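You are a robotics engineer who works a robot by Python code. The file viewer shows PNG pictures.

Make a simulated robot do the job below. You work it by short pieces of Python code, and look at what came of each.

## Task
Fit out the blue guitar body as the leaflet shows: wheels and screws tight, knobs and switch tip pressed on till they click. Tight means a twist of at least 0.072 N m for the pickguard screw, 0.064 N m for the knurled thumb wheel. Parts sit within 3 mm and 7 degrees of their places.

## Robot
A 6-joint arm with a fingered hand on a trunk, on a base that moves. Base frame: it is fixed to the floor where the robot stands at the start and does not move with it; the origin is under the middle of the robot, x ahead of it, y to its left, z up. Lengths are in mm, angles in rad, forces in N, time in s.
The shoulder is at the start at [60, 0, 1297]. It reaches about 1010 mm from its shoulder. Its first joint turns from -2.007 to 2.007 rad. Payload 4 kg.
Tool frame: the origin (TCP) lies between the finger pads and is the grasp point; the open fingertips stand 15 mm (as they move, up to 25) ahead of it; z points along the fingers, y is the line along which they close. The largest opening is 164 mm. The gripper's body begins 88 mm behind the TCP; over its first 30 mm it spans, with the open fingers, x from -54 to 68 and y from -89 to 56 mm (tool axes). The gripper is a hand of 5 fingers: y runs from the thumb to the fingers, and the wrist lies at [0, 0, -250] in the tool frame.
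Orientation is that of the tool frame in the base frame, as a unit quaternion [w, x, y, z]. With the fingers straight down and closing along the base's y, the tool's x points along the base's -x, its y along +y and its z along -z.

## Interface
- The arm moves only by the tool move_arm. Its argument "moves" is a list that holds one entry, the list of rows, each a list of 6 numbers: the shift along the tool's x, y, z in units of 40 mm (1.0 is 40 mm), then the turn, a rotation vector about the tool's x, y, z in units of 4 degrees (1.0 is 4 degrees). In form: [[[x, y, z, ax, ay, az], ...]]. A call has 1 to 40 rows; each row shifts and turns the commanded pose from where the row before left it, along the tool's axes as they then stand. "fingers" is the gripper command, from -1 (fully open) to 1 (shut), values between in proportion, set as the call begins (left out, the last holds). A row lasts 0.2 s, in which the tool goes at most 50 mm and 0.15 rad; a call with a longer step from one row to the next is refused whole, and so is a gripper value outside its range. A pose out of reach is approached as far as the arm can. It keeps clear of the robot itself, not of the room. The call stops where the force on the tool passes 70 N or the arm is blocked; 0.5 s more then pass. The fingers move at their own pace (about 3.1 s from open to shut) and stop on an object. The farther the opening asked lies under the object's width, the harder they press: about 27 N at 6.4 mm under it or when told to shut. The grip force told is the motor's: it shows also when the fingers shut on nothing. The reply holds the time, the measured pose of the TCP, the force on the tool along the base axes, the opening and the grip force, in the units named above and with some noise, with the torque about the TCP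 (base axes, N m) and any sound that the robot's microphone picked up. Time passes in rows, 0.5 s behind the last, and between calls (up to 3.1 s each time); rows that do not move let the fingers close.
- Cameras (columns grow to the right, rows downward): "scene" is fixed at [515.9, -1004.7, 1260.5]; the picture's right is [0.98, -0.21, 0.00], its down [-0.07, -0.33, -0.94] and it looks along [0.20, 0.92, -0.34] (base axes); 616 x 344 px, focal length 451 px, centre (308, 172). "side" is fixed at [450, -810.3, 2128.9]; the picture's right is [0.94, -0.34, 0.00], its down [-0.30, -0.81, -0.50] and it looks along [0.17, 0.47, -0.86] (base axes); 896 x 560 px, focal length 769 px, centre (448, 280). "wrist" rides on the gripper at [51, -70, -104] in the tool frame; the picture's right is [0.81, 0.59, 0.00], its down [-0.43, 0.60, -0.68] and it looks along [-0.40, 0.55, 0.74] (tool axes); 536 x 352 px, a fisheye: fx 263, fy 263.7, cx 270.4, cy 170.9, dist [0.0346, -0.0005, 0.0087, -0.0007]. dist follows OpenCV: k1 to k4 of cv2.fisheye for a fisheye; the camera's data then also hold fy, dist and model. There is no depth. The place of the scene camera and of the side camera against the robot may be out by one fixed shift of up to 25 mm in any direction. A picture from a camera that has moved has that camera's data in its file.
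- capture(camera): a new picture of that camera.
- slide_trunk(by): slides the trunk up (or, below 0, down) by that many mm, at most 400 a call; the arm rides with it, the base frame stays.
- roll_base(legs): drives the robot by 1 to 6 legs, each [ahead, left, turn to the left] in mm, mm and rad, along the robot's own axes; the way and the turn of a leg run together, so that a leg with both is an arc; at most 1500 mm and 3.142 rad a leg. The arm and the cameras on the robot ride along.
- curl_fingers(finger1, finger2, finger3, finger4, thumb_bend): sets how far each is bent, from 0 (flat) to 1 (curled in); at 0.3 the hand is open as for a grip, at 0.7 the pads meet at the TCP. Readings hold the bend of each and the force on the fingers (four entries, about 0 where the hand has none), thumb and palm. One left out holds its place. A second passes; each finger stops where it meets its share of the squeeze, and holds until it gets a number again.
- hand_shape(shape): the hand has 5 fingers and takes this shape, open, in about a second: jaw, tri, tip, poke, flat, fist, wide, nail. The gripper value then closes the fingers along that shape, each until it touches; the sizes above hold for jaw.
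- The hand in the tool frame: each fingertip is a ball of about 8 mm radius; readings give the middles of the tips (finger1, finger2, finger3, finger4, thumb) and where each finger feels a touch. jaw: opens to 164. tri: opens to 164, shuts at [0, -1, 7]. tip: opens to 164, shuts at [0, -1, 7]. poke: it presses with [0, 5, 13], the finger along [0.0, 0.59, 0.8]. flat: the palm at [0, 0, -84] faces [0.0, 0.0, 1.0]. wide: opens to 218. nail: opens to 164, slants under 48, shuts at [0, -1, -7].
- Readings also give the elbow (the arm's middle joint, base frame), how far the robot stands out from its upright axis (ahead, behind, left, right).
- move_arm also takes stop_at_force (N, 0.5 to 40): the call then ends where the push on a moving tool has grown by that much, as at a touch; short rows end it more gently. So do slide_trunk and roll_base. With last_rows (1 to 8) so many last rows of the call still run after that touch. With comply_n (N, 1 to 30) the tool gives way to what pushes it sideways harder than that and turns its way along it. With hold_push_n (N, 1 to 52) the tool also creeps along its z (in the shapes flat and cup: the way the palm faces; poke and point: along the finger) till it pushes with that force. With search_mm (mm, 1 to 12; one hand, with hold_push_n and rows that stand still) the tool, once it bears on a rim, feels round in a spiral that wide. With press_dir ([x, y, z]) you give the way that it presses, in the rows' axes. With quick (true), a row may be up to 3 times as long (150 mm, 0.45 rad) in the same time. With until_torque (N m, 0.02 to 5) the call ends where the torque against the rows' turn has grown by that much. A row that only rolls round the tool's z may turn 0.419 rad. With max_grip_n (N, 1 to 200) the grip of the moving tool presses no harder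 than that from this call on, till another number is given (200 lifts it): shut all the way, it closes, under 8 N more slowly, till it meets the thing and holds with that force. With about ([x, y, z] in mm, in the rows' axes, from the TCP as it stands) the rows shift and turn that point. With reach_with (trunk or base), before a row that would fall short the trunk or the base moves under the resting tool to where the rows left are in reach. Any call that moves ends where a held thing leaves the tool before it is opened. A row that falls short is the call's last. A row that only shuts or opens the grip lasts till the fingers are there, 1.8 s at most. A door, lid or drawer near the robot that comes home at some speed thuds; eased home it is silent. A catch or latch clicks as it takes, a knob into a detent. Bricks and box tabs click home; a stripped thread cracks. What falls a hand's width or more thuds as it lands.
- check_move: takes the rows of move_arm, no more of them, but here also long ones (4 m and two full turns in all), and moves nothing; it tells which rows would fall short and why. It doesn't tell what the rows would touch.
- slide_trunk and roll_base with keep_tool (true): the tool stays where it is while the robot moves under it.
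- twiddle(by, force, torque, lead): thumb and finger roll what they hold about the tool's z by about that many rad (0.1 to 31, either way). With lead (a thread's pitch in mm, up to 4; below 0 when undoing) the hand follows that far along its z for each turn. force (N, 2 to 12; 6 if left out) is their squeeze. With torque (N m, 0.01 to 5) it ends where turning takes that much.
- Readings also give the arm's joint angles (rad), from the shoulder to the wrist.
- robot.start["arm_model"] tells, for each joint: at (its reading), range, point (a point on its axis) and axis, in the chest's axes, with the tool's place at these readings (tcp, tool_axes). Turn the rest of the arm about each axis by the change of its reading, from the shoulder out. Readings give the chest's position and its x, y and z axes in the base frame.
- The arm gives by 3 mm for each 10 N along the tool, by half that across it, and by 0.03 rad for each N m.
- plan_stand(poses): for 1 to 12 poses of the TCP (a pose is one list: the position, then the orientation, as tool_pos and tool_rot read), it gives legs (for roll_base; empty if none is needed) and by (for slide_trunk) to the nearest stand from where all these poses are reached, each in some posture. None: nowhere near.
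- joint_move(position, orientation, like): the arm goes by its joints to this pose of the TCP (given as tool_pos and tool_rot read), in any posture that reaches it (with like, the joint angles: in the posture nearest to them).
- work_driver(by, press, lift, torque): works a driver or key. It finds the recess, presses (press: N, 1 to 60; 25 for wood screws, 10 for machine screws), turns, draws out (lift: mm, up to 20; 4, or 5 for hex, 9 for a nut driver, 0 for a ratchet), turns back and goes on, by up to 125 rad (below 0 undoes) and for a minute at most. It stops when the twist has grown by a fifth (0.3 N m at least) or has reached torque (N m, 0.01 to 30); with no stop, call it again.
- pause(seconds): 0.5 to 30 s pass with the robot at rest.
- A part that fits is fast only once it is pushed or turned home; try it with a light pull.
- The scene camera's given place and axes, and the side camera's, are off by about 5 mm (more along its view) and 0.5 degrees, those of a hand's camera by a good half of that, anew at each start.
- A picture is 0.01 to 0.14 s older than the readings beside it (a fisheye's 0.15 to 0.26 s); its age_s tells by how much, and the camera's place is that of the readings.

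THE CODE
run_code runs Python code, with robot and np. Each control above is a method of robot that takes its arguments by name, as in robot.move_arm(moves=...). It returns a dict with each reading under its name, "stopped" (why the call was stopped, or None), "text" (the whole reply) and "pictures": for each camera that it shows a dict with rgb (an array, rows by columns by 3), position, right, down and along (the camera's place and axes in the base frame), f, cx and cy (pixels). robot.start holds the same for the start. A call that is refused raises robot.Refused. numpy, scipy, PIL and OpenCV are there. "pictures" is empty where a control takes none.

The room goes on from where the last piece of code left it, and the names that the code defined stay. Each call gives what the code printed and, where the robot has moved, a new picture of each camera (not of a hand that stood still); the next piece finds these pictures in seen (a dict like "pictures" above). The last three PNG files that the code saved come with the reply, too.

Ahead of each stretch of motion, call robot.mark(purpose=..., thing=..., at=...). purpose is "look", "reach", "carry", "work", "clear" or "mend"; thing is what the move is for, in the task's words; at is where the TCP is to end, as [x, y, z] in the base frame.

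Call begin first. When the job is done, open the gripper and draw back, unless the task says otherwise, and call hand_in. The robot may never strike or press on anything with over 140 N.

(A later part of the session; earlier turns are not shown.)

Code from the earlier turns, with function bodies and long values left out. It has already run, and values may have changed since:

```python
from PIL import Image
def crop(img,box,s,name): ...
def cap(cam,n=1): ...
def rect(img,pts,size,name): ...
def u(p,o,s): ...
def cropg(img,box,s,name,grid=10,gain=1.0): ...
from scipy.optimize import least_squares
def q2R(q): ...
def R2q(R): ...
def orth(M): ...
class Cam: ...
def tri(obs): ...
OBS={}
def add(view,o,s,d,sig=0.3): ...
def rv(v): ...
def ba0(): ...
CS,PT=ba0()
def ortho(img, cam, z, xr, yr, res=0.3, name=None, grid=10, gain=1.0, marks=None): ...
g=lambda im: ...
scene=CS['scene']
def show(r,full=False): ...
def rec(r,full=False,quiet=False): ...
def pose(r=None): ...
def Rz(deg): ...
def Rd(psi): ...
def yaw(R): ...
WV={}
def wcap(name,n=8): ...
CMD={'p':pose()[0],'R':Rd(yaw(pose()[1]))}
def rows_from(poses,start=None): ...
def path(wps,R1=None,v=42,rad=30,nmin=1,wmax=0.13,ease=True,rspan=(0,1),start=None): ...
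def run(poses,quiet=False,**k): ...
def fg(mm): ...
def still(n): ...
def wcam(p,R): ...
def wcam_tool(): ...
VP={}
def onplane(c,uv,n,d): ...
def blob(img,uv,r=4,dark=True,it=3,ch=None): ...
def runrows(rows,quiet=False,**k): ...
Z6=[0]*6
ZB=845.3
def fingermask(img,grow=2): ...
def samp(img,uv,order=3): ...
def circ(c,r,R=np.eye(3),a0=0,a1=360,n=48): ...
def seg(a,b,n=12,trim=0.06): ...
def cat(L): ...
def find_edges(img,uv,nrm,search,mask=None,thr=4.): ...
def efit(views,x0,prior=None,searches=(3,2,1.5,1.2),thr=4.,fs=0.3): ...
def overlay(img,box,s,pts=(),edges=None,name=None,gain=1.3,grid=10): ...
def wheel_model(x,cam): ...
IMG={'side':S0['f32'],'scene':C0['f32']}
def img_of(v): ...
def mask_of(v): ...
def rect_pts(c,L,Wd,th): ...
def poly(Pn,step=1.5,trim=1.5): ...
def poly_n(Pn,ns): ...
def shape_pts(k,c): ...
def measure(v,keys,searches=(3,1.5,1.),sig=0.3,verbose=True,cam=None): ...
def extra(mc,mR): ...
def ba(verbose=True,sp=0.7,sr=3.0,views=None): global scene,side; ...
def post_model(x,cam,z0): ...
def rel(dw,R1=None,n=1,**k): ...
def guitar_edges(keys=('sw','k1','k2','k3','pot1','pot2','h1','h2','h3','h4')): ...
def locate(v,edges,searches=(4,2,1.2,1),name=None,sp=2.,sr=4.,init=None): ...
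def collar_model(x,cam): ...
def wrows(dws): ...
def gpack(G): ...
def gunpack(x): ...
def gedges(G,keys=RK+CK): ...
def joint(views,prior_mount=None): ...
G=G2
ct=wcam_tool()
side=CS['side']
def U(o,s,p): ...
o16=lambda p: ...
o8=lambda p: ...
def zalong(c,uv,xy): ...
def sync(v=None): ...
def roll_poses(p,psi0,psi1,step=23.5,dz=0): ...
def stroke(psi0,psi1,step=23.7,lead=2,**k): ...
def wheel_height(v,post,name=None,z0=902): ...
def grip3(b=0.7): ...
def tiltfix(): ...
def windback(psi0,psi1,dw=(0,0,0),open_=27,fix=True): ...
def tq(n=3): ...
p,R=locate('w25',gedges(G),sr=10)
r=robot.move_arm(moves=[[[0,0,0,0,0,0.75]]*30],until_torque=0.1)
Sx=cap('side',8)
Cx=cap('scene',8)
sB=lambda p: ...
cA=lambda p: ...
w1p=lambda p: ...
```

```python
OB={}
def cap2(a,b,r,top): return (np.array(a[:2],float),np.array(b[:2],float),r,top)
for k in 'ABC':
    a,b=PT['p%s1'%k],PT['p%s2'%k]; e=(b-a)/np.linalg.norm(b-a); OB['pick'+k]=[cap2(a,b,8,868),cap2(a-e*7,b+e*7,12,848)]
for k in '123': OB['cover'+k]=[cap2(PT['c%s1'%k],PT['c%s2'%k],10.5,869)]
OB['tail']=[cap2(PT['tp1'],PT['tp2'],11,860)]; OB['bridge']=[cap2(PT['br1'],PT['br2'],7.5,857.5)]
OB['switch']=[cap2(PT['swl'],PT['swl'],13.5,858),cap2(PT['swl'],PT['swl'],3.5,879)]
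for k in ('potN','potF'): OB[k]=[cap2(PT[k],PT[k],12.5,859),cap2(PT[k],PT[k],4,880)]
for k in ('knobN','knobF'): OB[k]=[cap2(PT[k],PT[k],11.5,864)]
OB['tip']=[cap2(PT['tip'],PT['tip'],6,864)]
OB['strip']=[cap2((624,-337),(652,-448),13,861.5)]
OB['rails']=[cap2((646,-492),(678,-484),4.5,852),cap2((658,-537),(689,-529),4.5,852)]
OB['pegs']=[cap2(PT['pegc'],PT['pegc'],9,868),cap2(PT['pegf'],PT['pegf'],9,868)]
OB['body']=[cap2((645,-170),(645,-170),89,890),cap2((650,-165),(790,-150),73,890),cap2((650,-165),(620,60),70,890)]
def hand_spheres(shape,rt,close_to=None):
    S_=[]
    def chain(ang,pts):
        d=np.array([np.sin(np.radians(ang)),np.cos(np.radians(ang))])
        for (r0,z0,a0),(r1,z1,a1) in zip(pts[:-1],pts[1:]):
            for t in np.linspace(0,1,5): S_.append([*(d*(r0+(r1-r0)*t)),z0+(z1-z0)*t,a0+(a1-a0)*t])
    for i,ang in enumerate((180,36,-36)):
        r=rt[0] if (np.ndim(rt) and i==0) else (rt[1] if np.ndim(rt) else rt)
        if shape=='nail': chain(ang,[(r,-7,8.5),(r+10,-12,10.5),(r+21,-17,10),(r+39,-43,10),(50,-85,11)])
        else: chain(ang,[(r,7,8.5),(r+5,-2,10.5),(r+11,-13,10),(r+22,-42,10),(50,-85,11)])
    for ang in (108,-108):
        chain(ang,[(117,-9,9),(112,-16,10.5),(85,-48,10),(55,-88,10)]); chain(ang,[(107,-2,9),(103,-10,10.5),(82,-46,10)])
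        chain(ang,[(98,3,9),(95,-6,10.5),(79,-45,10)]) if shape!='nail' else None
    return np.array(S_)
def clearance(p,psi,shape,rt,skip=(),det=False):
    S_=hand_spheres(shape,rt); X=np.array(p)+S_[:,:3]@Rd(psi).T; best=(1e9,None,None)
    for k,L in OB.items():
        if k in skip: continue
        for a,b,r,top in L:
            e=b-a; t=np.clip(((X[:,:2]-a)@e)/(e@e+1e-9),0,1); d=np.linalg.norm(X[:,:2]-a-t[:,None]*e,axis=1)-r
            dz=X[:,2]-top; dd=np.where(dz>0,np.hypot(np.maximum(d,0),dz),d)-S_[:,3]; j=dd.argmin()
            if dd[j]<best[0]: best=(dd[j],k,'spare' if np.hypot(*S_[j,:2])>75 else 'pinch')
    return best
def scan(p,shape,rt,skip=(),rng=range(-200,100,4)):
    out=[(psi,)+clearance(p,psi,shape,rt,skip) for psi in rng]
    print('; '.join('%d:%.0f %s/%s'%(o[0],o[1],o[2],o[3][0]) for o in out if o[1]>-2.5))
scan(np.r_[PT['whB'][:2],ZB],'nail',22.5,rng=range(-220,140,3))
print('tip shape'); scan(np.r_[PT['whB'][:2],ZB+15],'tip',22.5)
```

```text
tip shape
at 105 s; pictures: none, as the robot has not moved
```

```python
def scan(p,shape,rt,skip=(),rng=range(-200,100,4),thr=-2.5):
    out=[(psi,)+clearance(p,psi,shape,rt,skip) for psi in rng]
    print('; '.join('%d:%.0f %s/%s'%(o[0],o[1],o[2],o[3][0]) for o in out if o[1]>thr))
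scan(np.r_[PT['whB'][:2],ZB],'nail',22.5,rng=range(-220,140,4),thr=-50)
print('tip shape'); scan(np.r_[PT['whB'][:2],ZB+15],'tip',22.5,rng=range(-220,140,4),thr=-50)
```

```text
-220:-19 cover1/s; -216:-20 cover1/s; -212:-20 cover1/s; -208:-18 cover1/s; -204:-19 knobF/p; -200:-19 knobF/p; -196:-17 knobF/p; -192:-17 cover3/s; -188:-18 cover3/s; -184:-16 tail/s; -180:-14 tail/p; -176:-16 tail/p; -172:-18 tail/p; -168:-20 tail/p; -164:-20 tail/p; -160:-21 tail/p; -156:-20 tail/p; -152:-19 tail/p; -148:-17 tail/p; -144:-16 tail/p; -140:-18 potF/s; -136:-16 knobF/p; -132:-19 knobF/p; -128:-19 knobF/p; -124:-20 cover3/p; -120:-17 cover3/p; -116:-14 cover3/p; -112:-15 pickC/s; -108:-14 pickC/s; -104:-18 pickA/s; -100:-20 pickA/s; -96:-18 pickA/s; -92:-17 pickA/s; -88:-17 cover1/s; -84:-20 cover1/s; -80:-20 cover1/s; -76:-19 cover1/s; -72:-20 cover1/s; -68:-20 cover1/s; -64:-18 cover1/s; -60:-14 cover3/p; -56:-17 cover3/p; -52:-20 cover3/p; -48:-17 cover3/p; -44:-14 tail/s; -40:-16 tail/s; -36:-14 tail/p; -32:-16 tail/p; -28:-18 tail/p; -24:-20 tail/p; -20:-20 tail/p; -16:-21 tail/p; -12:-20 tail/p; -8:-19 tail/p; -4:-17 tail/p; 0:-16 tail/p; 4:-14 tail/p; 8:-16 knobF/p; 12:-19 knobF/p; 16:-19 knobF/p; 20:-17 knobF/p; 24:-17 cover3/s; 28:-18 cover3/s; 32:-11 cover3/s; 36:-14 tail/p; 40:-18 pickA/s; 44:-20 pickA/s; 48:-20 tail/p; 52:-20 tail/p; 56:-21 tail/p; 60:-20 tail/p; 64:-19 tail/p; 68:-17 tail/p; 72:-16 tail/p; 76:-18 potF/s; 80:-15 potF/s; 84:-14 cover3/p; 88:-17 cover3/p; 92:-20 cover3/p; 96:-17 cover3/p; 100:-14 cover3/p; 104:-15 pickC/s; 108:-14 pickC/s; 112:-12 pickC/s; 116:-13 pickB/s; 120:-16 pickB/s; 124:-16 pickB/s; 128:-20 pickB/s; 132:-20 cover1/s; 136:-20 cover1/s
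tip shape
-220:-19 cover1/s; -216:-16 cover1/s; -212:-13 cover1/s; -208:-10 cover1/s; -204:-9 cover1/s; -200:-8 cover1/s; -196:-11 cover3/s; -192:-17 cover3/s; -188:-18 cover3/s; -184:-18 tail/s; -180:-11 tail/s; -176:-10 tail/p; -172:-10 tail/p; -168:-12 cover2/s; -164:-19 cover2/s; -160:-19 cover2/s; -156:-13 cover2/s; -152:-8 tail/p; -148:-8 potF/s; -144:-14 potF/s; -140:-21 potF/s; -136:-15 potF/s; -132:-8 potF/s; -128:-14 bridge/s; -124:-13 bridge/s; -120:-7 pickC/s; -116:-8 pickC/s; -112:-8 pickC/s; -108:-8 pickA/s; -104:-11 pickA/s; -100:-16 pickA/s; -96:-17 pickA/s; -92:-16 pickA/s; -88:-18 pickA/s; -84:-20 cover1/s; -80:-20 cover1/s; -76:-19 cover1/s; -72:-16 cover1/s; -68:-13 cover1/s; -64:-10 cover1/s; -60:-9 cover1/s; -56:-8 cover1/s; -52:-6 cover3/p; -48:-10 tail/s; -44:-16 tail/s; -40:-18 tail/s; -36:-11 tail/s; -32:-12 pickB/s; -28:-15 pickB/s; -24:-18 pickB/s; -20:-15 pickB/s; -16:-17 pickB/s; -12:-13 pickB/s; -8:-8 tail/p; -4:-8 tail/p; 0:-7 tail/p; 4:-7 tip/s; 8:-5 tail/p; 12:-7 bridge/s; 16:-14 bridge/s; 20:-13 bridge/s; 24:-17 cover3/s; 28:-18 cover3/s; 32:-11 cover3/s; 36:-9 tail/p; 40:-11 pickA/s; 44:-16 pickA/s; 48:-17 pickA/s; 52:-19 cover2/s; 56:-19 cover2/s; 60:-15 pickA/s; 64:-8 tail/p; 68:-8 potF/s; 72:-14 potF/s; 76:-21 potF/s; 80:-15 potF/s; 84:-8 potF/s; 88:-6 cover3/p; 92:-6 cover3/p; 96:-7 pickC/s; 100:-8 pickC/s; 104:-8 pickC/s; 108:-10 pickB/s; 112:-12 pickB/s; 116:-15 pickB/s; 120:-18 pickB/s; 124:-15 pickB/s; 128:-17 pickB/s; 132:-20 cover1/s; 136:-20 cover1/s
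at 105 s; pictures: none, as the robot has not moved
```

```python
img=WV['w25']['f32']; print(WV['w25']['read']['fingertips'])
def fplane(uv,ang,off):
    d=np.array([np.sin(np.radians(ang)),np.cos(np.radians(ang)),0]); n=np.array([d[1],-d[0],0]); X=onplane(ct,uv,n,off); return np.array([X@d,X[2]])
def sph_outline(c,r):
    d=(c-ct.c)/np.linalg.norm(c-ct.c); a=np.cross(d,[0,0,1.]); a/=np.linalg.norm(a); return ct.proj(circ(c,r,np.c_[a,np.cross(d,a),d],n=40)[0])
tp=np.array(WV['w25']['read']['fingertips'])
i1=overlay(img,(170,80,400,270),4,[np.concatenate([sph_outline(t,8) for t in tp[[1,2,4]]])],gain=1.8)
tp=np.array(WV['w3']['read']['fingertips'])
i2=overlay(WV['w3']['f32'],(170,80,400,270),4,[np.concatenate([sph_outline(t,8) for t in tp[[1,2,4]]])],gain=1.8)
Image.fromarray(i1).save('a.png');Image.fromarray(i2).save('b.png')
```

```text
[[113.0, -36.8, -10.8], [12.3, 18.2, 6.5], [-12.7, 17.5, 6.3], [-111.0, -35.6, -9.1], [0.4, -22.5, 7.3]]
at 105 s; pictures: a.png, b.png
```

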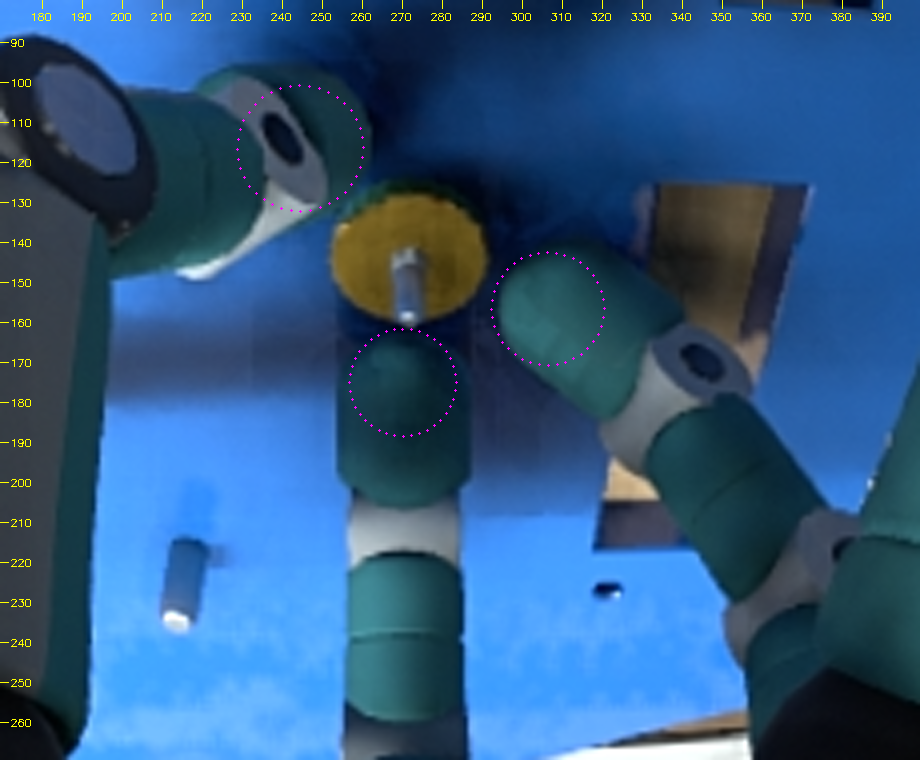

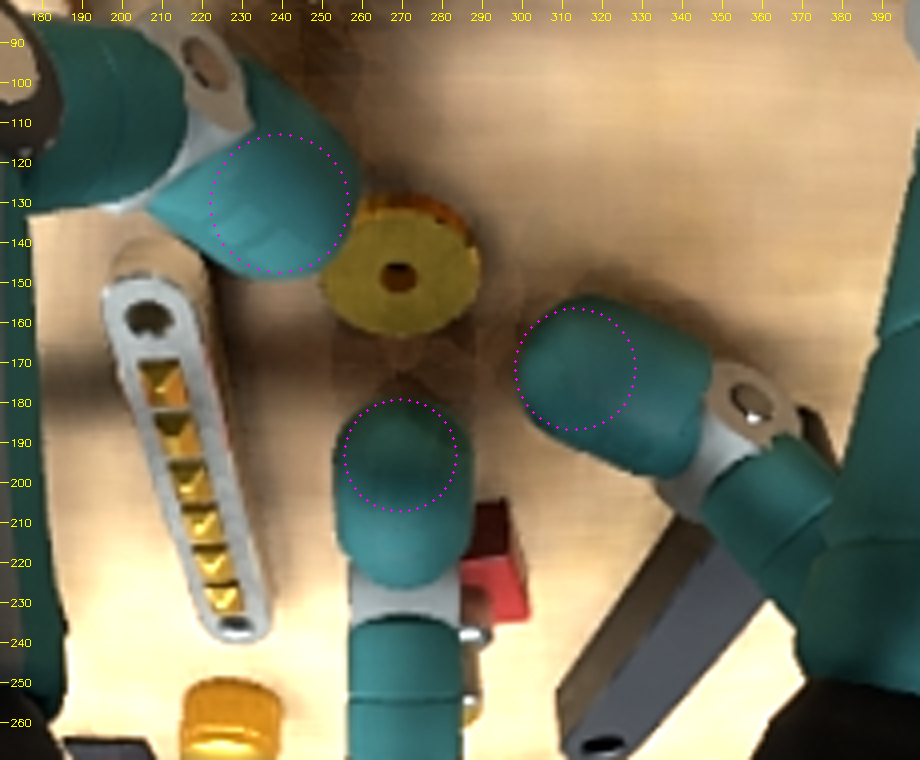

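```python
print('tip: thumb dist',fplane((240.5,114.5),180,-8.5),'mid',fplane((198,108),180,-9.5),'f2 dist',fplane((345.5,170),36,8),'f2 mid',fplane((381,217),36,8))
print('nail: thumb dist',fplane((220.5,95.8),180,-8.5),'f2 dist',fplane((357.5,180.5),36,8))
def hand_spheres(shape,rt,spare='flat'):
    S_=[]
    def chain(ang,pts):
        d=np.array([np.sin(np.radians(ang)),np.cos(np.radians(ang))])
        for (r0,z0,a0),(r1,z1,a1) in zip(pts[:-1],pts[1:]):
            for t in np.linspace(0,1,5): S_.append([*(d*(r0+(r1-r0)*t)),z0+(z1-z0)*t,a0+(a1-a0)*t])
    angs=(180,36,-36)+((108,-108) if shape=='jaw' else ())
    for i,ang in enumerate(angs):
        r=rt[min(i,len(rt)-1)] if np.ndim(rt) else rt
        if shape=='nail': chain(ang,[(r,-7,8),(r+10,-11,9.5),(r+20,-16,8.5),(r+39,-43,9),(50,-85,10)])
        else: chain(ang,[(r,7,8),(r+5.5,-1.5,9.5),(r+12,-12,8.5),(r+24,-42,9),(50,-85,10)])
    if shape!='jaw':
        for ang in (108,-108):
            chain(ang,[(117,-9.5,8),(112,-17,9.5),(85,-48,9),(55,-88,10)])
            if spare!='flat': chain(ang,[(107,-2,8),(103,-11,9.5),(82,-46,9)])
            if spare=='in': chain(ang,[(98,3,8),(95,-6,9.5),(79,-45,9)])
    return np.array(S_)
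def clear2(p,R,S_,skip=()):
    X=np.array(p)+S_[:,:3]@R.T; sp=np.hypot(S_[:,0],S_[:,1])>75; res={}
    for nm,m in (('p',~sp),('s',sp)):
        best=(99,'')
        if m.any():
          for k,L in OB.items():
            if k in skip: continue
            for a,b,r,top in L:
                e=b-a; t=np.clip(((X[m,:2]-a)@e)/(e@e+1e-9),0,1); d=np.linalg.norm(X[m,:2]-a-t[:,None]*e,axis=1)-r
                dz=X[m,2]-top; dd=np.where(dz>0,np.hypot(np.maximum(d,0),dz),np.maximum(d,dz))-S_[m,3]
                if dd.min()<best[0]: best=(dd.min(),k)
        res[nm]=best
    return res
def scan(p,shape,rt,spare='flat',skip=(),rng=range(-220,140,4),thr=-2.5):
    S_=hand_spheres(shape,rt,spare); out=[]
    for psi in rng:
        c=clear2(p,Rd(psi),S_,skip)
        if min(c['p'][0],c['s'][0])>thr: out.append('%d: p%.0f %s s%.0f %s'%(psi,c['p'][0],c['p'][1],c['s'][0],c['s'][1]))
    print(shape,spare,' | '.join(out))
w=PT['whB']
scan(np.r_[w[:2],ZB],'nail',21.5,thr=-13)
scan(np.r_[w[:2],ZB+15],'tip',21.5,thr=-4)
scan(np.r_[w[:2],ZB+15],'tip',21.5,'mid',thr=-6)
scan(np.r_[w[:2],ZB+15],'jaw',21.5,thr=-6,rng=range(-72,0,3))
```

```text
tip: thumb dist [ 32.95 -12.69] mid [ 52.16 -35.45] f2 dist [39.1  -7.66] f2 mid [ 52.73 -36.31]
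nail: thumb dist [ 45.1  -14.44] f2 dist [ 45.04 -13.79]
nail flat -200: p-13 knobF s-7 cover1 | -196: p-13 knobF s-6 cover3 | -192: p-11 knobF s-8 cover3 | -188: p-9 knobF s-8 cover3 | -184: p-10 tail s-7 cover3 | -180: p-12 tail s-3 tail | -152: p-12 tail s-1 cover2 | -148: p-12 tail s-1 potF | -144: p-12 tail s-6 potF | -140: p-11 knobF s-11 potF | -136: p-12 knobF s-7 potF | -132: p-13 knobF s-11 bridge | -116: p-11 cover3 s-10 pickC | -96: p-3 switch s-10 pickA | -92: p-4 switch s-8 cover1 | -88: p-6 switch s-10 cover1 | -84: p-7 switch s-12 cover1 | -44: p-11 cover3 s-5 tail | -40: p-10 tail s-5 tail | -36: p-12 tail s-3 tail | -8: p-12 tail s-13 pickB | -4: p-12 tail s-5 pickB | 0: p-12 tail s0 pickB | 4: p-11 knobF s5 bridge | 8: p-12 knobF s-3 bridge | 12: p-13 knobF s-11 bridge | 16: p-13 knobF s-11 bridge | 20: p-13 knobF s-6 cover3 | 24: p-11 knobF s-8 cover3 | 28: p-9 knobF s-8 cover3 | 32: p-10 tail s-7 cover3 | 36: p-12 tail s-12 pickA | 64: p-12 tail s-2 pickA | 68: p-12 tail s-1 potF | 72: p-12 tail s-6 potF | 76: p-10 tail s-11 potF | 80: p-10 tail s-7 potF | 84: p-12 cover3 s-1 potF | 100: p-11 cover3 s-10 pickC | 112: p-3 cover3 s-6 pickC | 116: p-1 switch s-5 pickB | 120: p-3 switch s-7 pickB | 124: p-4 switch s-8 cover1 | 128: p-6 switch s-13 pickB
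tip flat -196: p-4 knobF s1 cover1 | -192: p-4 tail s-1 cover3 | -136: p-4 knobF s-2 potF | -92: p6 switch s-2 cover1 | 8: p-4 knobF s5 bridge | 20: p-4 knobF s2 cover3 | 24: p-4 tail s-1 cover3 | 80: p-4 tail s-2 potF | 116: p2 cover3 s3 pickC | 120: p4 cover3 s1 pickB | 124: p6 switch s-3 pickB
tip mid -132: p-4 cover3 s-3 bridge | -128: p-5 cover3 s-3 bridge | -124: p-5 cover3 s-3 bridge | -120: p-5 cover3 s-6 pickC | -52: p-5 cover3 s1 cover1 | -48: p-5 cover3 s-3 tail | -44: p-5 tail s-6 tail | 0: p-6 tail s3 tip | 4: p-5 tail s3 tip | 8: p-4 knobF s0 bridge | 12: p-4 knobF s-3 bridge | 16: p-4 knobF s-3 bridge | 84: p-4 cover3 s-3 potF | 88: p-5 cover3 s2 pickC | 92: p-5 cover3 s-2 pickC | 96: p-5 cover3 s-6 pickC | 112: p1 cover3 s-5 pickC | 116: p2 cover3 s-6 pickB
jaw flat -72: p-6 tail s99  | -69: p-5 tail s99  | -66: p-4 tail s99  | -63: p-4 knobF s99  | -60: p-4 cover3 s99  | -57: p-5 cover3 s99  | -54: p-5 cover3 s99  | -51: p-5 cover3 s99  | -48: p-5 cover3 s99  | -45: p-5 tail s99
at 105 s; pictures: none, as the robot has not moved
```

```python
res=[]
for rt in (21.5,24):
  S_=hand_spheres('nail',rt,'mid'); S0_=hand_spheres('nail',rt,'flat'); m=rt-19.5
  for psi in range(-260,100,2):
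    for dx in np.linspace(-m,m,3):
      for dy in np.linspace(-m,m,3):
        if np.hypot(dx,dy)>m*1.05: continue
        c=clear2(np.r_[w[0]+dx,w[1]+dy,ZB],Rd(psi),S_)
        res.append((min(c['p'][0],c['s'][0]),rt,psi,dx,dy,c))
res.sort(key=lambda x:-x[0])
for x in res[:8]: print(x)
S_=hand_spheres('nail',22.5,'mid'); res=[]
for dx in range(-30,31,5):
  for dy in range(-40,21,5):
    pw=np.r_[w[0]+dx,w[1]+dy,ZB]
    if clear2(pw,np.eye(3),np.array([[0,0,2,11.]]))['p'][0]<2: continue
    for psi in range(-260,100,4):
        c=clear2(pw,Rd(psi),S_); res.append((round(min(c['p'][0],c['s'][0]),1),dx,dy,psi,c))
res.sort(key=lambda x:-x[0])
for x in res[:12]: print(x)
```

```text
(np.float64(-5.920951965680233), 24, -246, np.float64(0.0), np.float64(-4.5), {'p': (np.float64(-5.386054631049994), 'cover3'), 's': (np.float64(-5.920951965680233), 'pickB')})
(np.float64(-6.919966899368575), 24, -248, np.float64(0.0), np.float64(-4.5), {'p': (np.float64(-6.919966899368575), 'cover3'), 's': (np.float64(-6.2440447672235475), 'pickC')})
(np.float64(-7.5251308049645935), 24, -244, np.float64(0.0), np.float64(-4.5), {'p': (np.float64(-4.729020859350178), 'switch'), 's': (np.float64(-7.5251308049645935), 'pickB')})
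(np.float64(-8.336274383809714), 21.5, -246, np.float64(0.0), np.float64(-2.0), {'p': (np.float64(-2.9968667766333716), 'cover3'), 's': (np.float64(-8.336274383809714), 'pickB')})
(np.float64(-8.449016674350295), 24, -250, np.float64(0.0), np.float64(-4.5), {'p': (np.float64(-8.449016674350295), 'cover3'), 's': (np.float64(-7.590177758967103), 'pickC')})
(np.float64(-8.655035744606334), 21.5, -248, np.float64(0.0), np.float64(-2.0), {'p': (np.float64(-4.573765888920878), 'cover3'), 's': (np.float64(-8.655035744606334), 'pickC')})
(np.float64(-8.691648338273078), 24, -60, np.float64(0.0), np.float64(-4.5), {'p': (np.float64(-8.509414035679546), 'cover3'), 's': (np.float64(-8.691648338273078), 'cover1')})
(np.float64(-8.700000000000045), 21.5, -250, np.float64(-2.0), np.float64(0.0), {'p': (np.float64(-3.7201199051298683), 'cover3'), 's': (np.float64(-8.700000000000045), 'pickC')})
(np.float64(2.9), 25, -15, 52, {'p': (np.float64(2.938300133525031), 'pickB'), 's': (np.float64(2.8934196042664713), 'pickA')})
(np.float64(1.9), 30, -20, 60, {'p': (np.float64(1.863876012754412), 'pickB'), 's': (np.float64(2.0671049319416532), 'cover2')})
(np.float64(1.7), 25, -15, 56, {'p': (np.float64(1.7475878327022123), 'tail'), 's': (np.float64(1.7302124133561883), 'cover2')})
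(np.float64(1.0), 25, -20, 56, {'p': (np.float64(0.9821410955189851), 'pickB'), 's': (np.float64(4.052804808934415), 'cover3')})
(np.float64(0.9), 20, -20, 56, {'p': (np.float64(0.9484920440901625), 'tail'), 's': (np.float64(2.147602821439861), 'cover2')})
(np.float64(0.1), 30, -20, 56, {'p': (np.float64(0.10507611868406386), 'pickB'), 's': (np.float64(4.825642540136567), 'cover3')})
(np.float64(-0.5), 25, -20, 52, {'p': (np.float64(-0.49742419216811484), 'pickB'), 's': (np.float64(-0.024782620778832865), 'cover3')})
(np.float64(-0.6), 20, -20, 52, {'p': (np.float64(0.2963671757568367), 'pickB'), 's': (np.float64(-0.6431131425547054), 'cover3')})
(np.float64(-0.6), 20, -15, 52, {'p': (np.float64(-0.5682152970078604), 'tail'), 's': (np.float64(0.09088953837289537), 'pickA')})
(np.float64(-0.7), 15, -15, -64, {'p': (np.float64(-0.3120758575375966), 'bridge'), 's': (np.float64(-0.690186874874902), 'tail')})
(np.float64(-0.8), -15, -10, 84, {'p': (np.float64(-0.8212972602594713), 'tail'), 's': (np.float64(1.4396470340595275), 'potF')})
(np.float64(-0.8), 10, 15, -188, {'p': (np.float64(-0.11834869493501188), 'cover2'), 's': (np.float64(-0.8252815476349404), 'cover1')})
at 105 s; pictures: none, as the robot has not moved
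```

```python
sync(); CMD['R']=pose()[1]
robot.mark(purpose='clear',thing='knurled thumb wheel',at=[664,-86,950])
p=CMD['p'].copy()
r=run(still(2)+[(p+[0,0,5],CMD['R']),(p+[0,0,16],Rd(-62))],fingers=fg(28),quiet=True)
robot.mark(purpose='reach',thing='knurled thumb wheel',at=[821,-405,861])
ps=path([(p[0]+5,p[1]-15,965),(w[0]-5,w[1]+20,965),(w[0],w[1],905)],Rd(-92.5),v=44,rad=45,rspan=(0.1,0.85))
print(len(ps)); r=run(ps+[ps[-1]])
q=wcap('w26')
cropg(q['f32'],(0,0,536,300),2.6,'a.png',grid=20,gain=1.2);
```

```text
12
{'t': 110.8, 'tool_pos': [818.9, -406.2, 903.4], 'tool_rot': [0.002, 0.724, 0.69, 0.0], 'wrist_force': [0.5, -0.4, -0.9], 'wrist_torque': [-0.01, 0.0, 0.02], 'finger_gap': 29.6, 'finger_force': 0.0, 'stopped': None}
   >> ["joints allow a turn about the tool's z of: [3.142, -2.793]"]
   err [-2.47 -0.85 -1.6 ] [-0.17 -0.16 -0.25] tips [[113.3, -37.5, -10.9], [13.5, 18.1, 6.2], [-13.6, 18.2, 6.4], [-110.7, -35.5, -9.4], [1.4, -21.7, 5.3]] ff [0.1, 0.0, 0.1, 0.0, 0.0, 0.1]
at 111 s; pictures: scene, wrist, side, a.png
```

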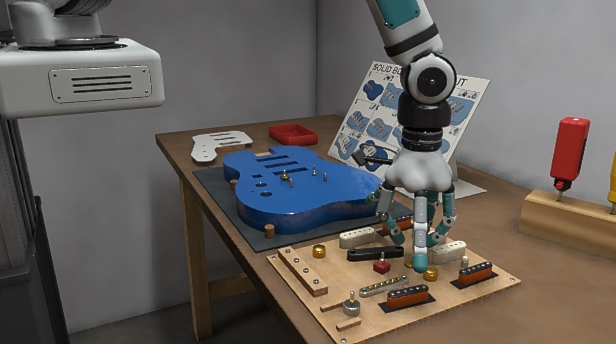

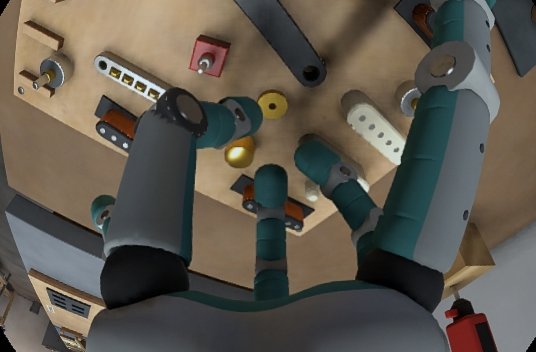

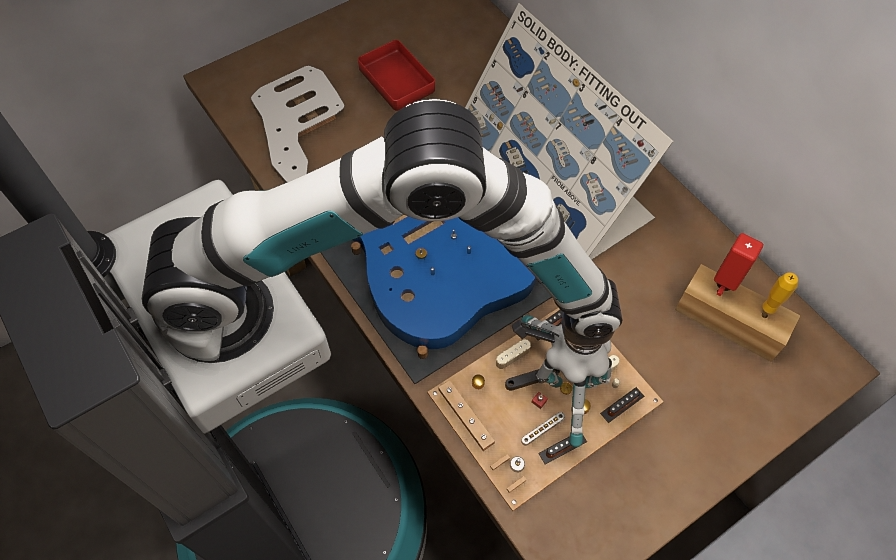

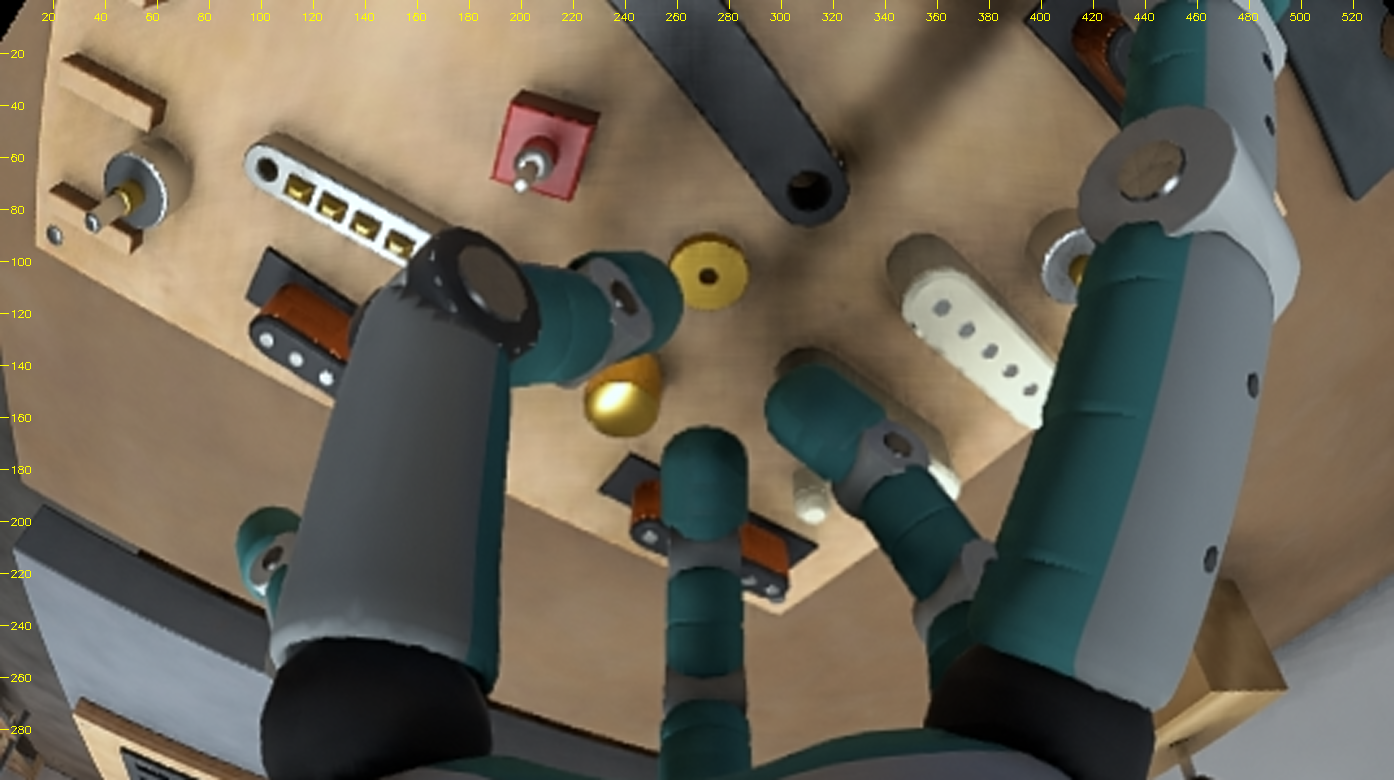

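```python
def pnp(v,o,s,d,sig=0.5,sp=1.5,sr=3.):
    p,R=WV[v]['pose']; X=np.array([PT[k] for k in d]); uv=np.array([U(o,s,d[k]) for k in d])
    def f(x):
        e=((wcam(p+x[:3],rv(x[3:]/1000)@R).proj(X)-uv)/sig).ravel(); return np.r_[np.sign(e)*np.sqrt(2*np.log1p(e*e/2)),x/np.array([sp,sp,sp,sr,sr,sr])]
    x=least_squares(f,np.zeros(6)).x; VP[v]=(p+x[:3],rv(x[3:]/1000)@R); CS[v]=wcam(*VP[v])
    for k,u_ in zip(d,uv): OBS.setdefault(v,{})[k]=(u_,sig)
    print('pnp',v,x,{k:np.round(e,1).tolist() for k,e in zip(d,CS[v].proj(X)-uv)}); return VP[v]
p,R=pnp('w26',(0,0),2.6,dict(whB=(708,276),tp2=(809,190),br1=(267,170),pA1=(266,340),c21=(941,307),pB1=(650,537),pB2=(772,591),b4=(54,235),potN=(93,222)))
wb=CS['w26'].onz(blob(WV['w26']['f32'],(272.3,106.2),6),849.9); print(p,wb)
print('switch',CS['w26'].onz(U((0,0),2.6,(521,186)),878))
CMD['p']=p.copy()
t=np.r_[wb[:2],ZB+15]
ps=[(np.r_[t[:2],t[2]+dz],Rd(-92.5)) for dz in (38,30,22,15,10,7,4.5,2.5,1.2,0.2,-0.6)]
r=run(ps,fingers=fg(27),stop_at_force=2.0)
q=wcap('w27'); C=cap('scene',4)
cropg(q['f32'],(150,40,400,260),4,'a.png',grid=20,gain=1.3); cropg(C['f32'],(340,200,490,310),7,'b.png');
```

```text
pnp w26 [ 1.17 -0.   -0.46  2.2   1.93  0.94] {'whB': [0.4, 0.1], 'tp2': [-0.5, 0.3], 'br1': [-0.7, -0.4], 'pA1': [0.9, -0.5], 'c21': [0.5, 0.2], 'pB1': [0.0, -0.5], 'pB2': [-0.1, -0.4], 'b4': [0.4, 0.1], 'potN': [-0.7, 0.7]}
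[ 820.07 -406.2   902.94] [ 821.36 -405.52  849.9 ]
switch [ 767.49 -412.05  878.  ]
{'t': 114.2, 'tool_pos': [821.1, -404.2, 862.6], 'tool_rot': [0.002, 0.724, 0.69, 0.0], 'wrist_force': [0.2, -1.0, 1.2], 'wrist_torque': [-0.05, 0.04, 0.02], 'finger_gap': 27.2, 'finger_force': 0.1, 'stopped': "stopped in row 11: the force on the tool changed by as much as was asked; the commanded pose now lies on the row's line, as far along as the tool got"}
   >> ['touch: [-, [12.8, 15.4, 15.7], -, [-104.7, -36.9, -5.4], -]', "joints allow a turn about the tool's z of: [3.142, -2.793]", "stopped in row 11: the force on the tool changed by as much as was asked; the commanded pose now lies on the row's line, as far along as the tool got"]
   err [0. 0. 0.] [-0.17 -0.16 -0.25] tips [[112.6, -35.4, -10.2], [12.6, 17.2, 7.3], [-13.6, 18.2, 6.4], [-112.0, -36.1, -9.8], [-0.8, -21.2, 5.5]] ff [0.0, 0.6, 0.1, 0.5, 0.2, 0.0]
at 114 s; pictures: scene, wrist, side, a.png, b.png
```

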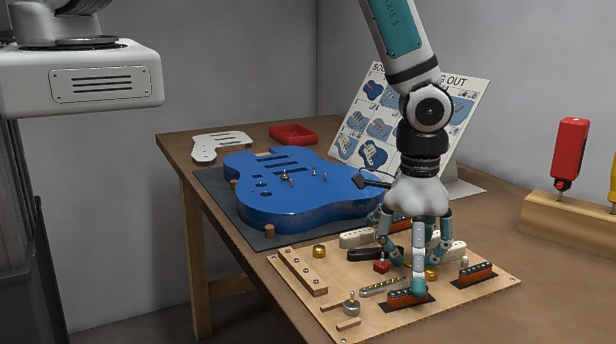

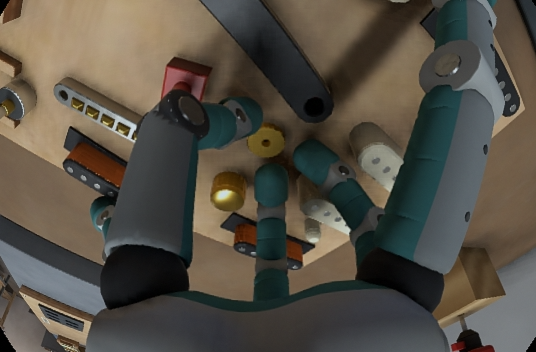

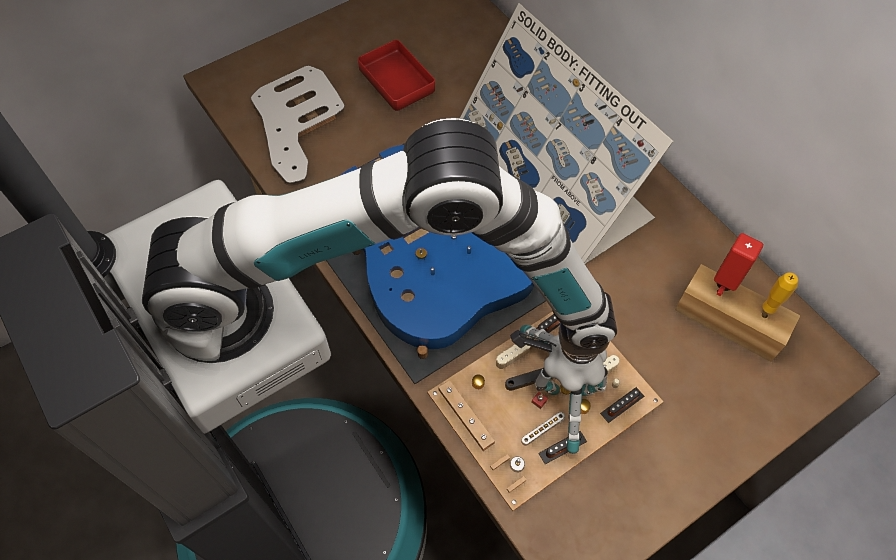

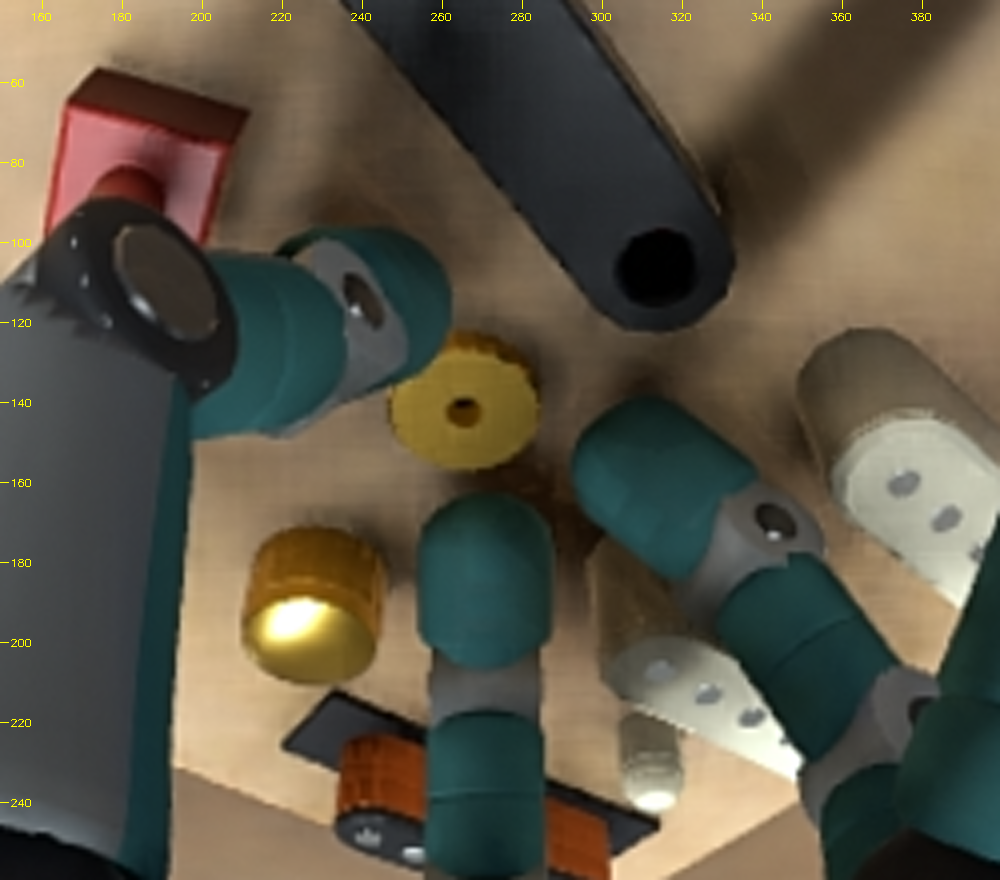

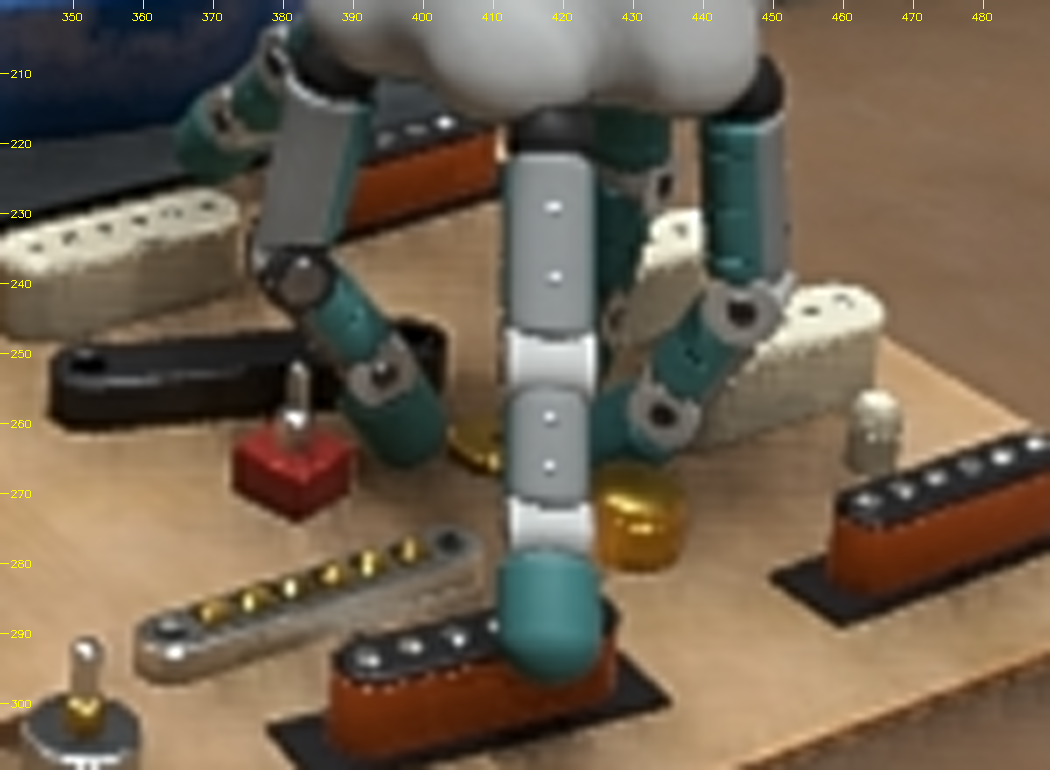

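```python
r=runrows(wrows([[-0.8,-1.0,0.2],[-0.7,-0.9,0],[0,0,0]]),max_grip_n=5)
r=grip3()
q=wcap('w28'); C=cap('scene',4)
cropg(q['f32'],(210,85,340,205),7,'a.png',grid=20,gain=1.4); cropg(C['f32'],(340,200,490,310),7,'b.png');
```

```text
{'t': 115.1, 'tool_pos': [818.0, -407.4, 861.6], 'tool_rot': [0.001, 0.724, 0.69, 0.0], 'wrist_force': [-0.1, 0.1, -1.3], 'wrist_torque': [-0.02, 0.03, -0.02], 'finger_gap': 27.2, 'finger_force': 0.0, 'stopped': None}
   >> ["joints allow a turn about the tool's z of: [3.142, -2.793]"]
   tips [[112.6, -35.4, -10.2], [12.6, 16.4, 7.3], [-13.6, 18.2, 6.4], [-110.8, -35.7, -8.9], [0.6, -21.5, 7.4]] ff [0.0, 0.1, 0.0, 0.0, 0.1, 0.0] tilt [-0.08 -0.08 -0.25]
{'t': 116.4, 'tool_pos': [818.1, -407.4, 861.8], 'tool_rot': [0.002, 0.724, 0.69, 0.0], 'wrist_force': [-0.8, -0.6, 0.5], 'wrist_torque': [0.01, -0.04, -0.03], 'finger_gap': 104.4, 'finger_force': 1.1, 'stopped': None}
   >> ['mean force: [0.18, 0.18, 0.06]', 'touch: [-, [8.5, 10.6, 12.6], -, -, [1.6, -9.2, 11.0]]']
   [[114.7, -36.8, -14.2], [9.7, 14.5, 7.1], [-9.8, 14.1, 6.9], [-109.7, -35.9, -7.9], [0.2, -15.1, 7.0]] [0.0, 0.7, 0.3, 0.2, 0.6, 0.0]
at 116 s; pictures: scene, wrist, side, a.png, b.png
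```

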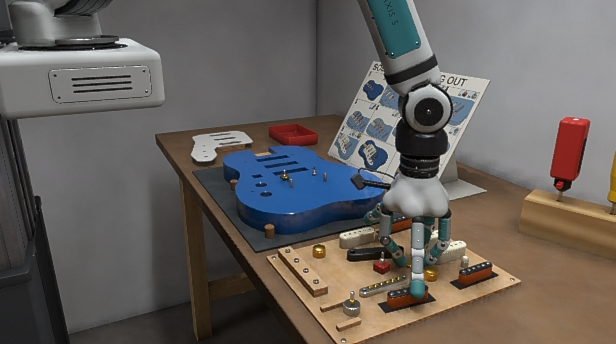

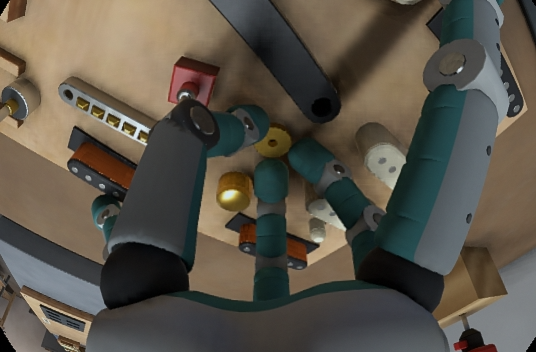

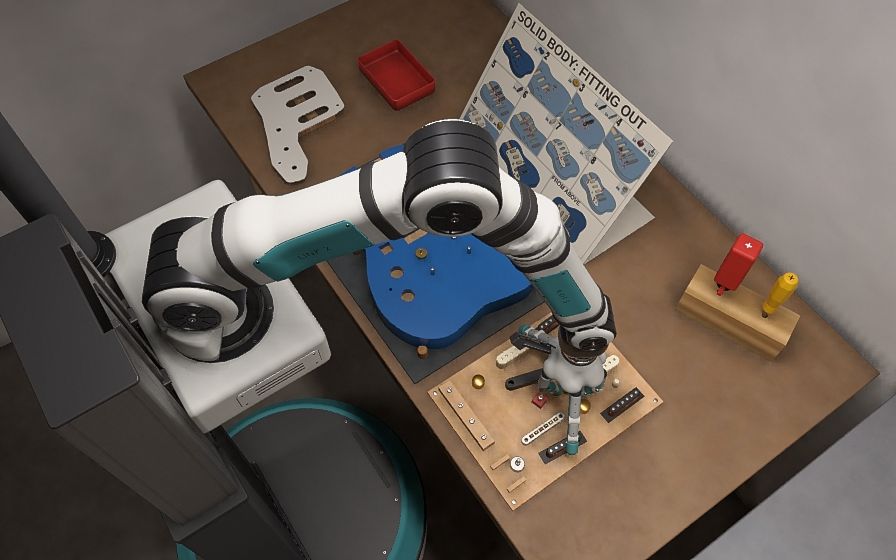

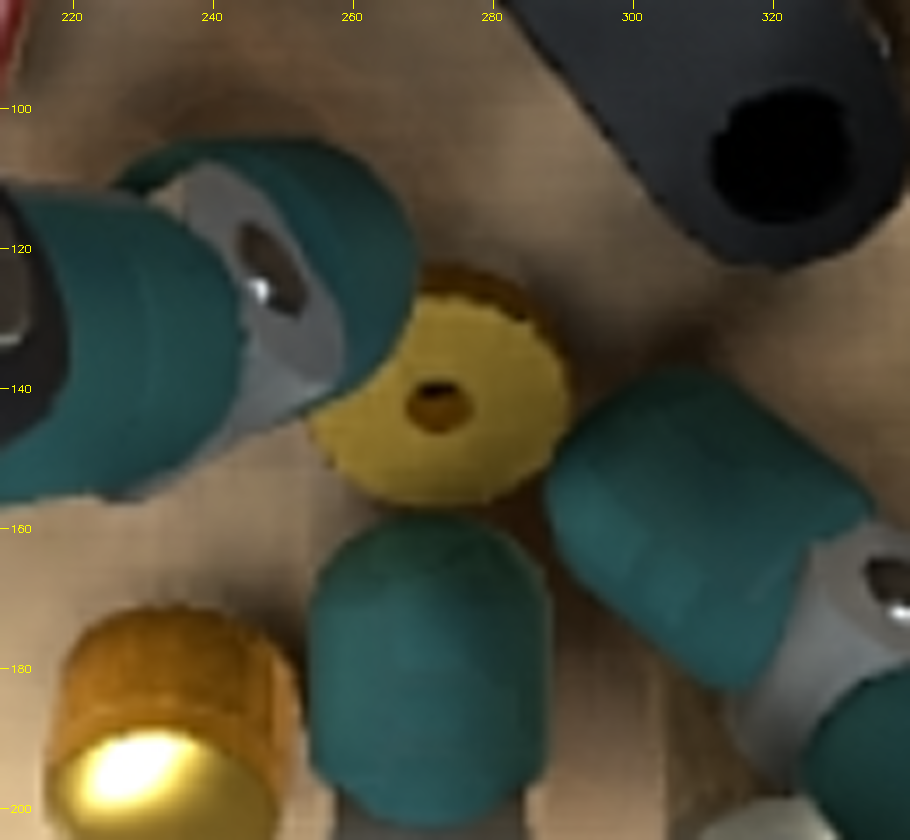

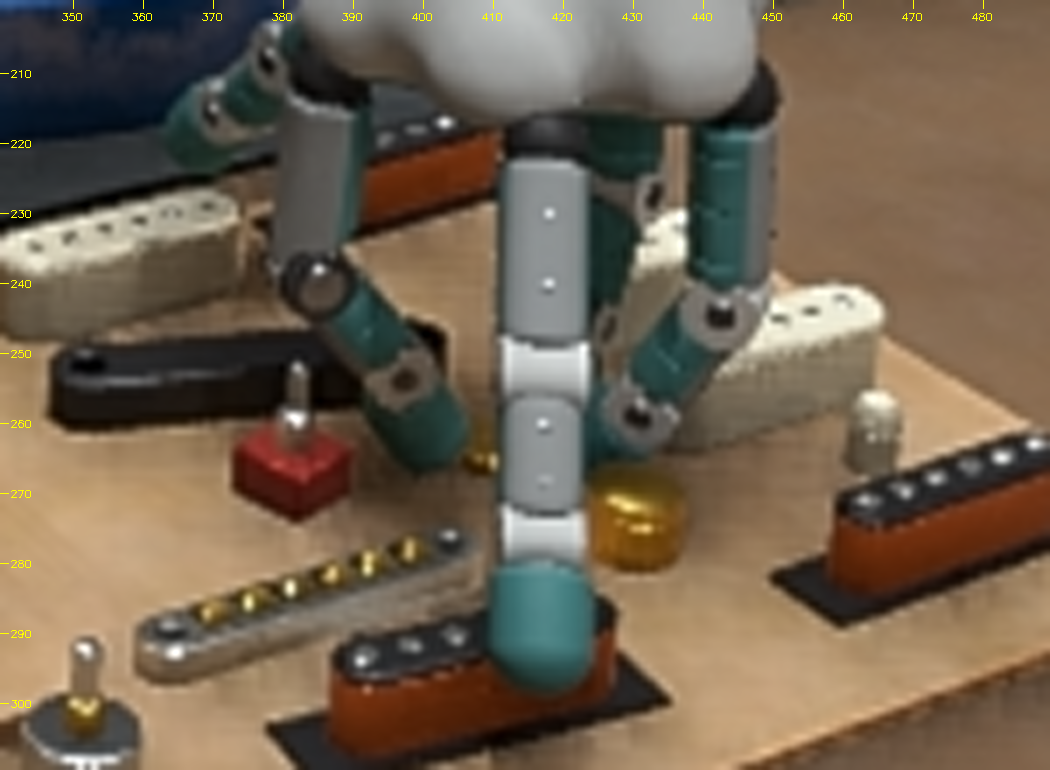

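```python
r=runrows(wrows([[0,0,-1.0]]+[[0,0,0]]*4),hold_push_n=4)
q=wcap('w29')
cropg(q['f32'],(210,85,340,205),7,'a.png',grid=20,gain=1.4);
```

```text
{'t': 117.5, 'tool_pos': [820.1, -407.0, 863.8], 'tool_rot': [0.001, 0.724, 0.69, 0.0], 'wrist_force': [-2.2, -0.2, 2.5], 'wrist_torque': [-0.01, 0.03, 0.0], 'finger_gap': 105.0, 'finger_force': 2.8, 'stopped': None}
   >> ['mean force: [-1.74, -0.05, 6.14]', 'touch: [-, [6.4, 11.2, 13.0], [-6.0, 9.3, 12.1], -, [-0.1, -8.7, 11.3]]', "joints allow a turn about the tool's z of: [3.142, -2.793]"]
   tips [[114.7, -36.8, -14.2], [9.9, 14.0, 8.0], [-8.7, 12.9, 7.0], [-109.7, -35.9, -7.9], [0.1, -12.6, 8.0]] ff [0.0, 1.1, 1.1, 0.0, 3.5, 0.0] tilt [-0.08 -0.08 -0.25]
at 118 s; pictures: scene, wrist, side, a.png
```

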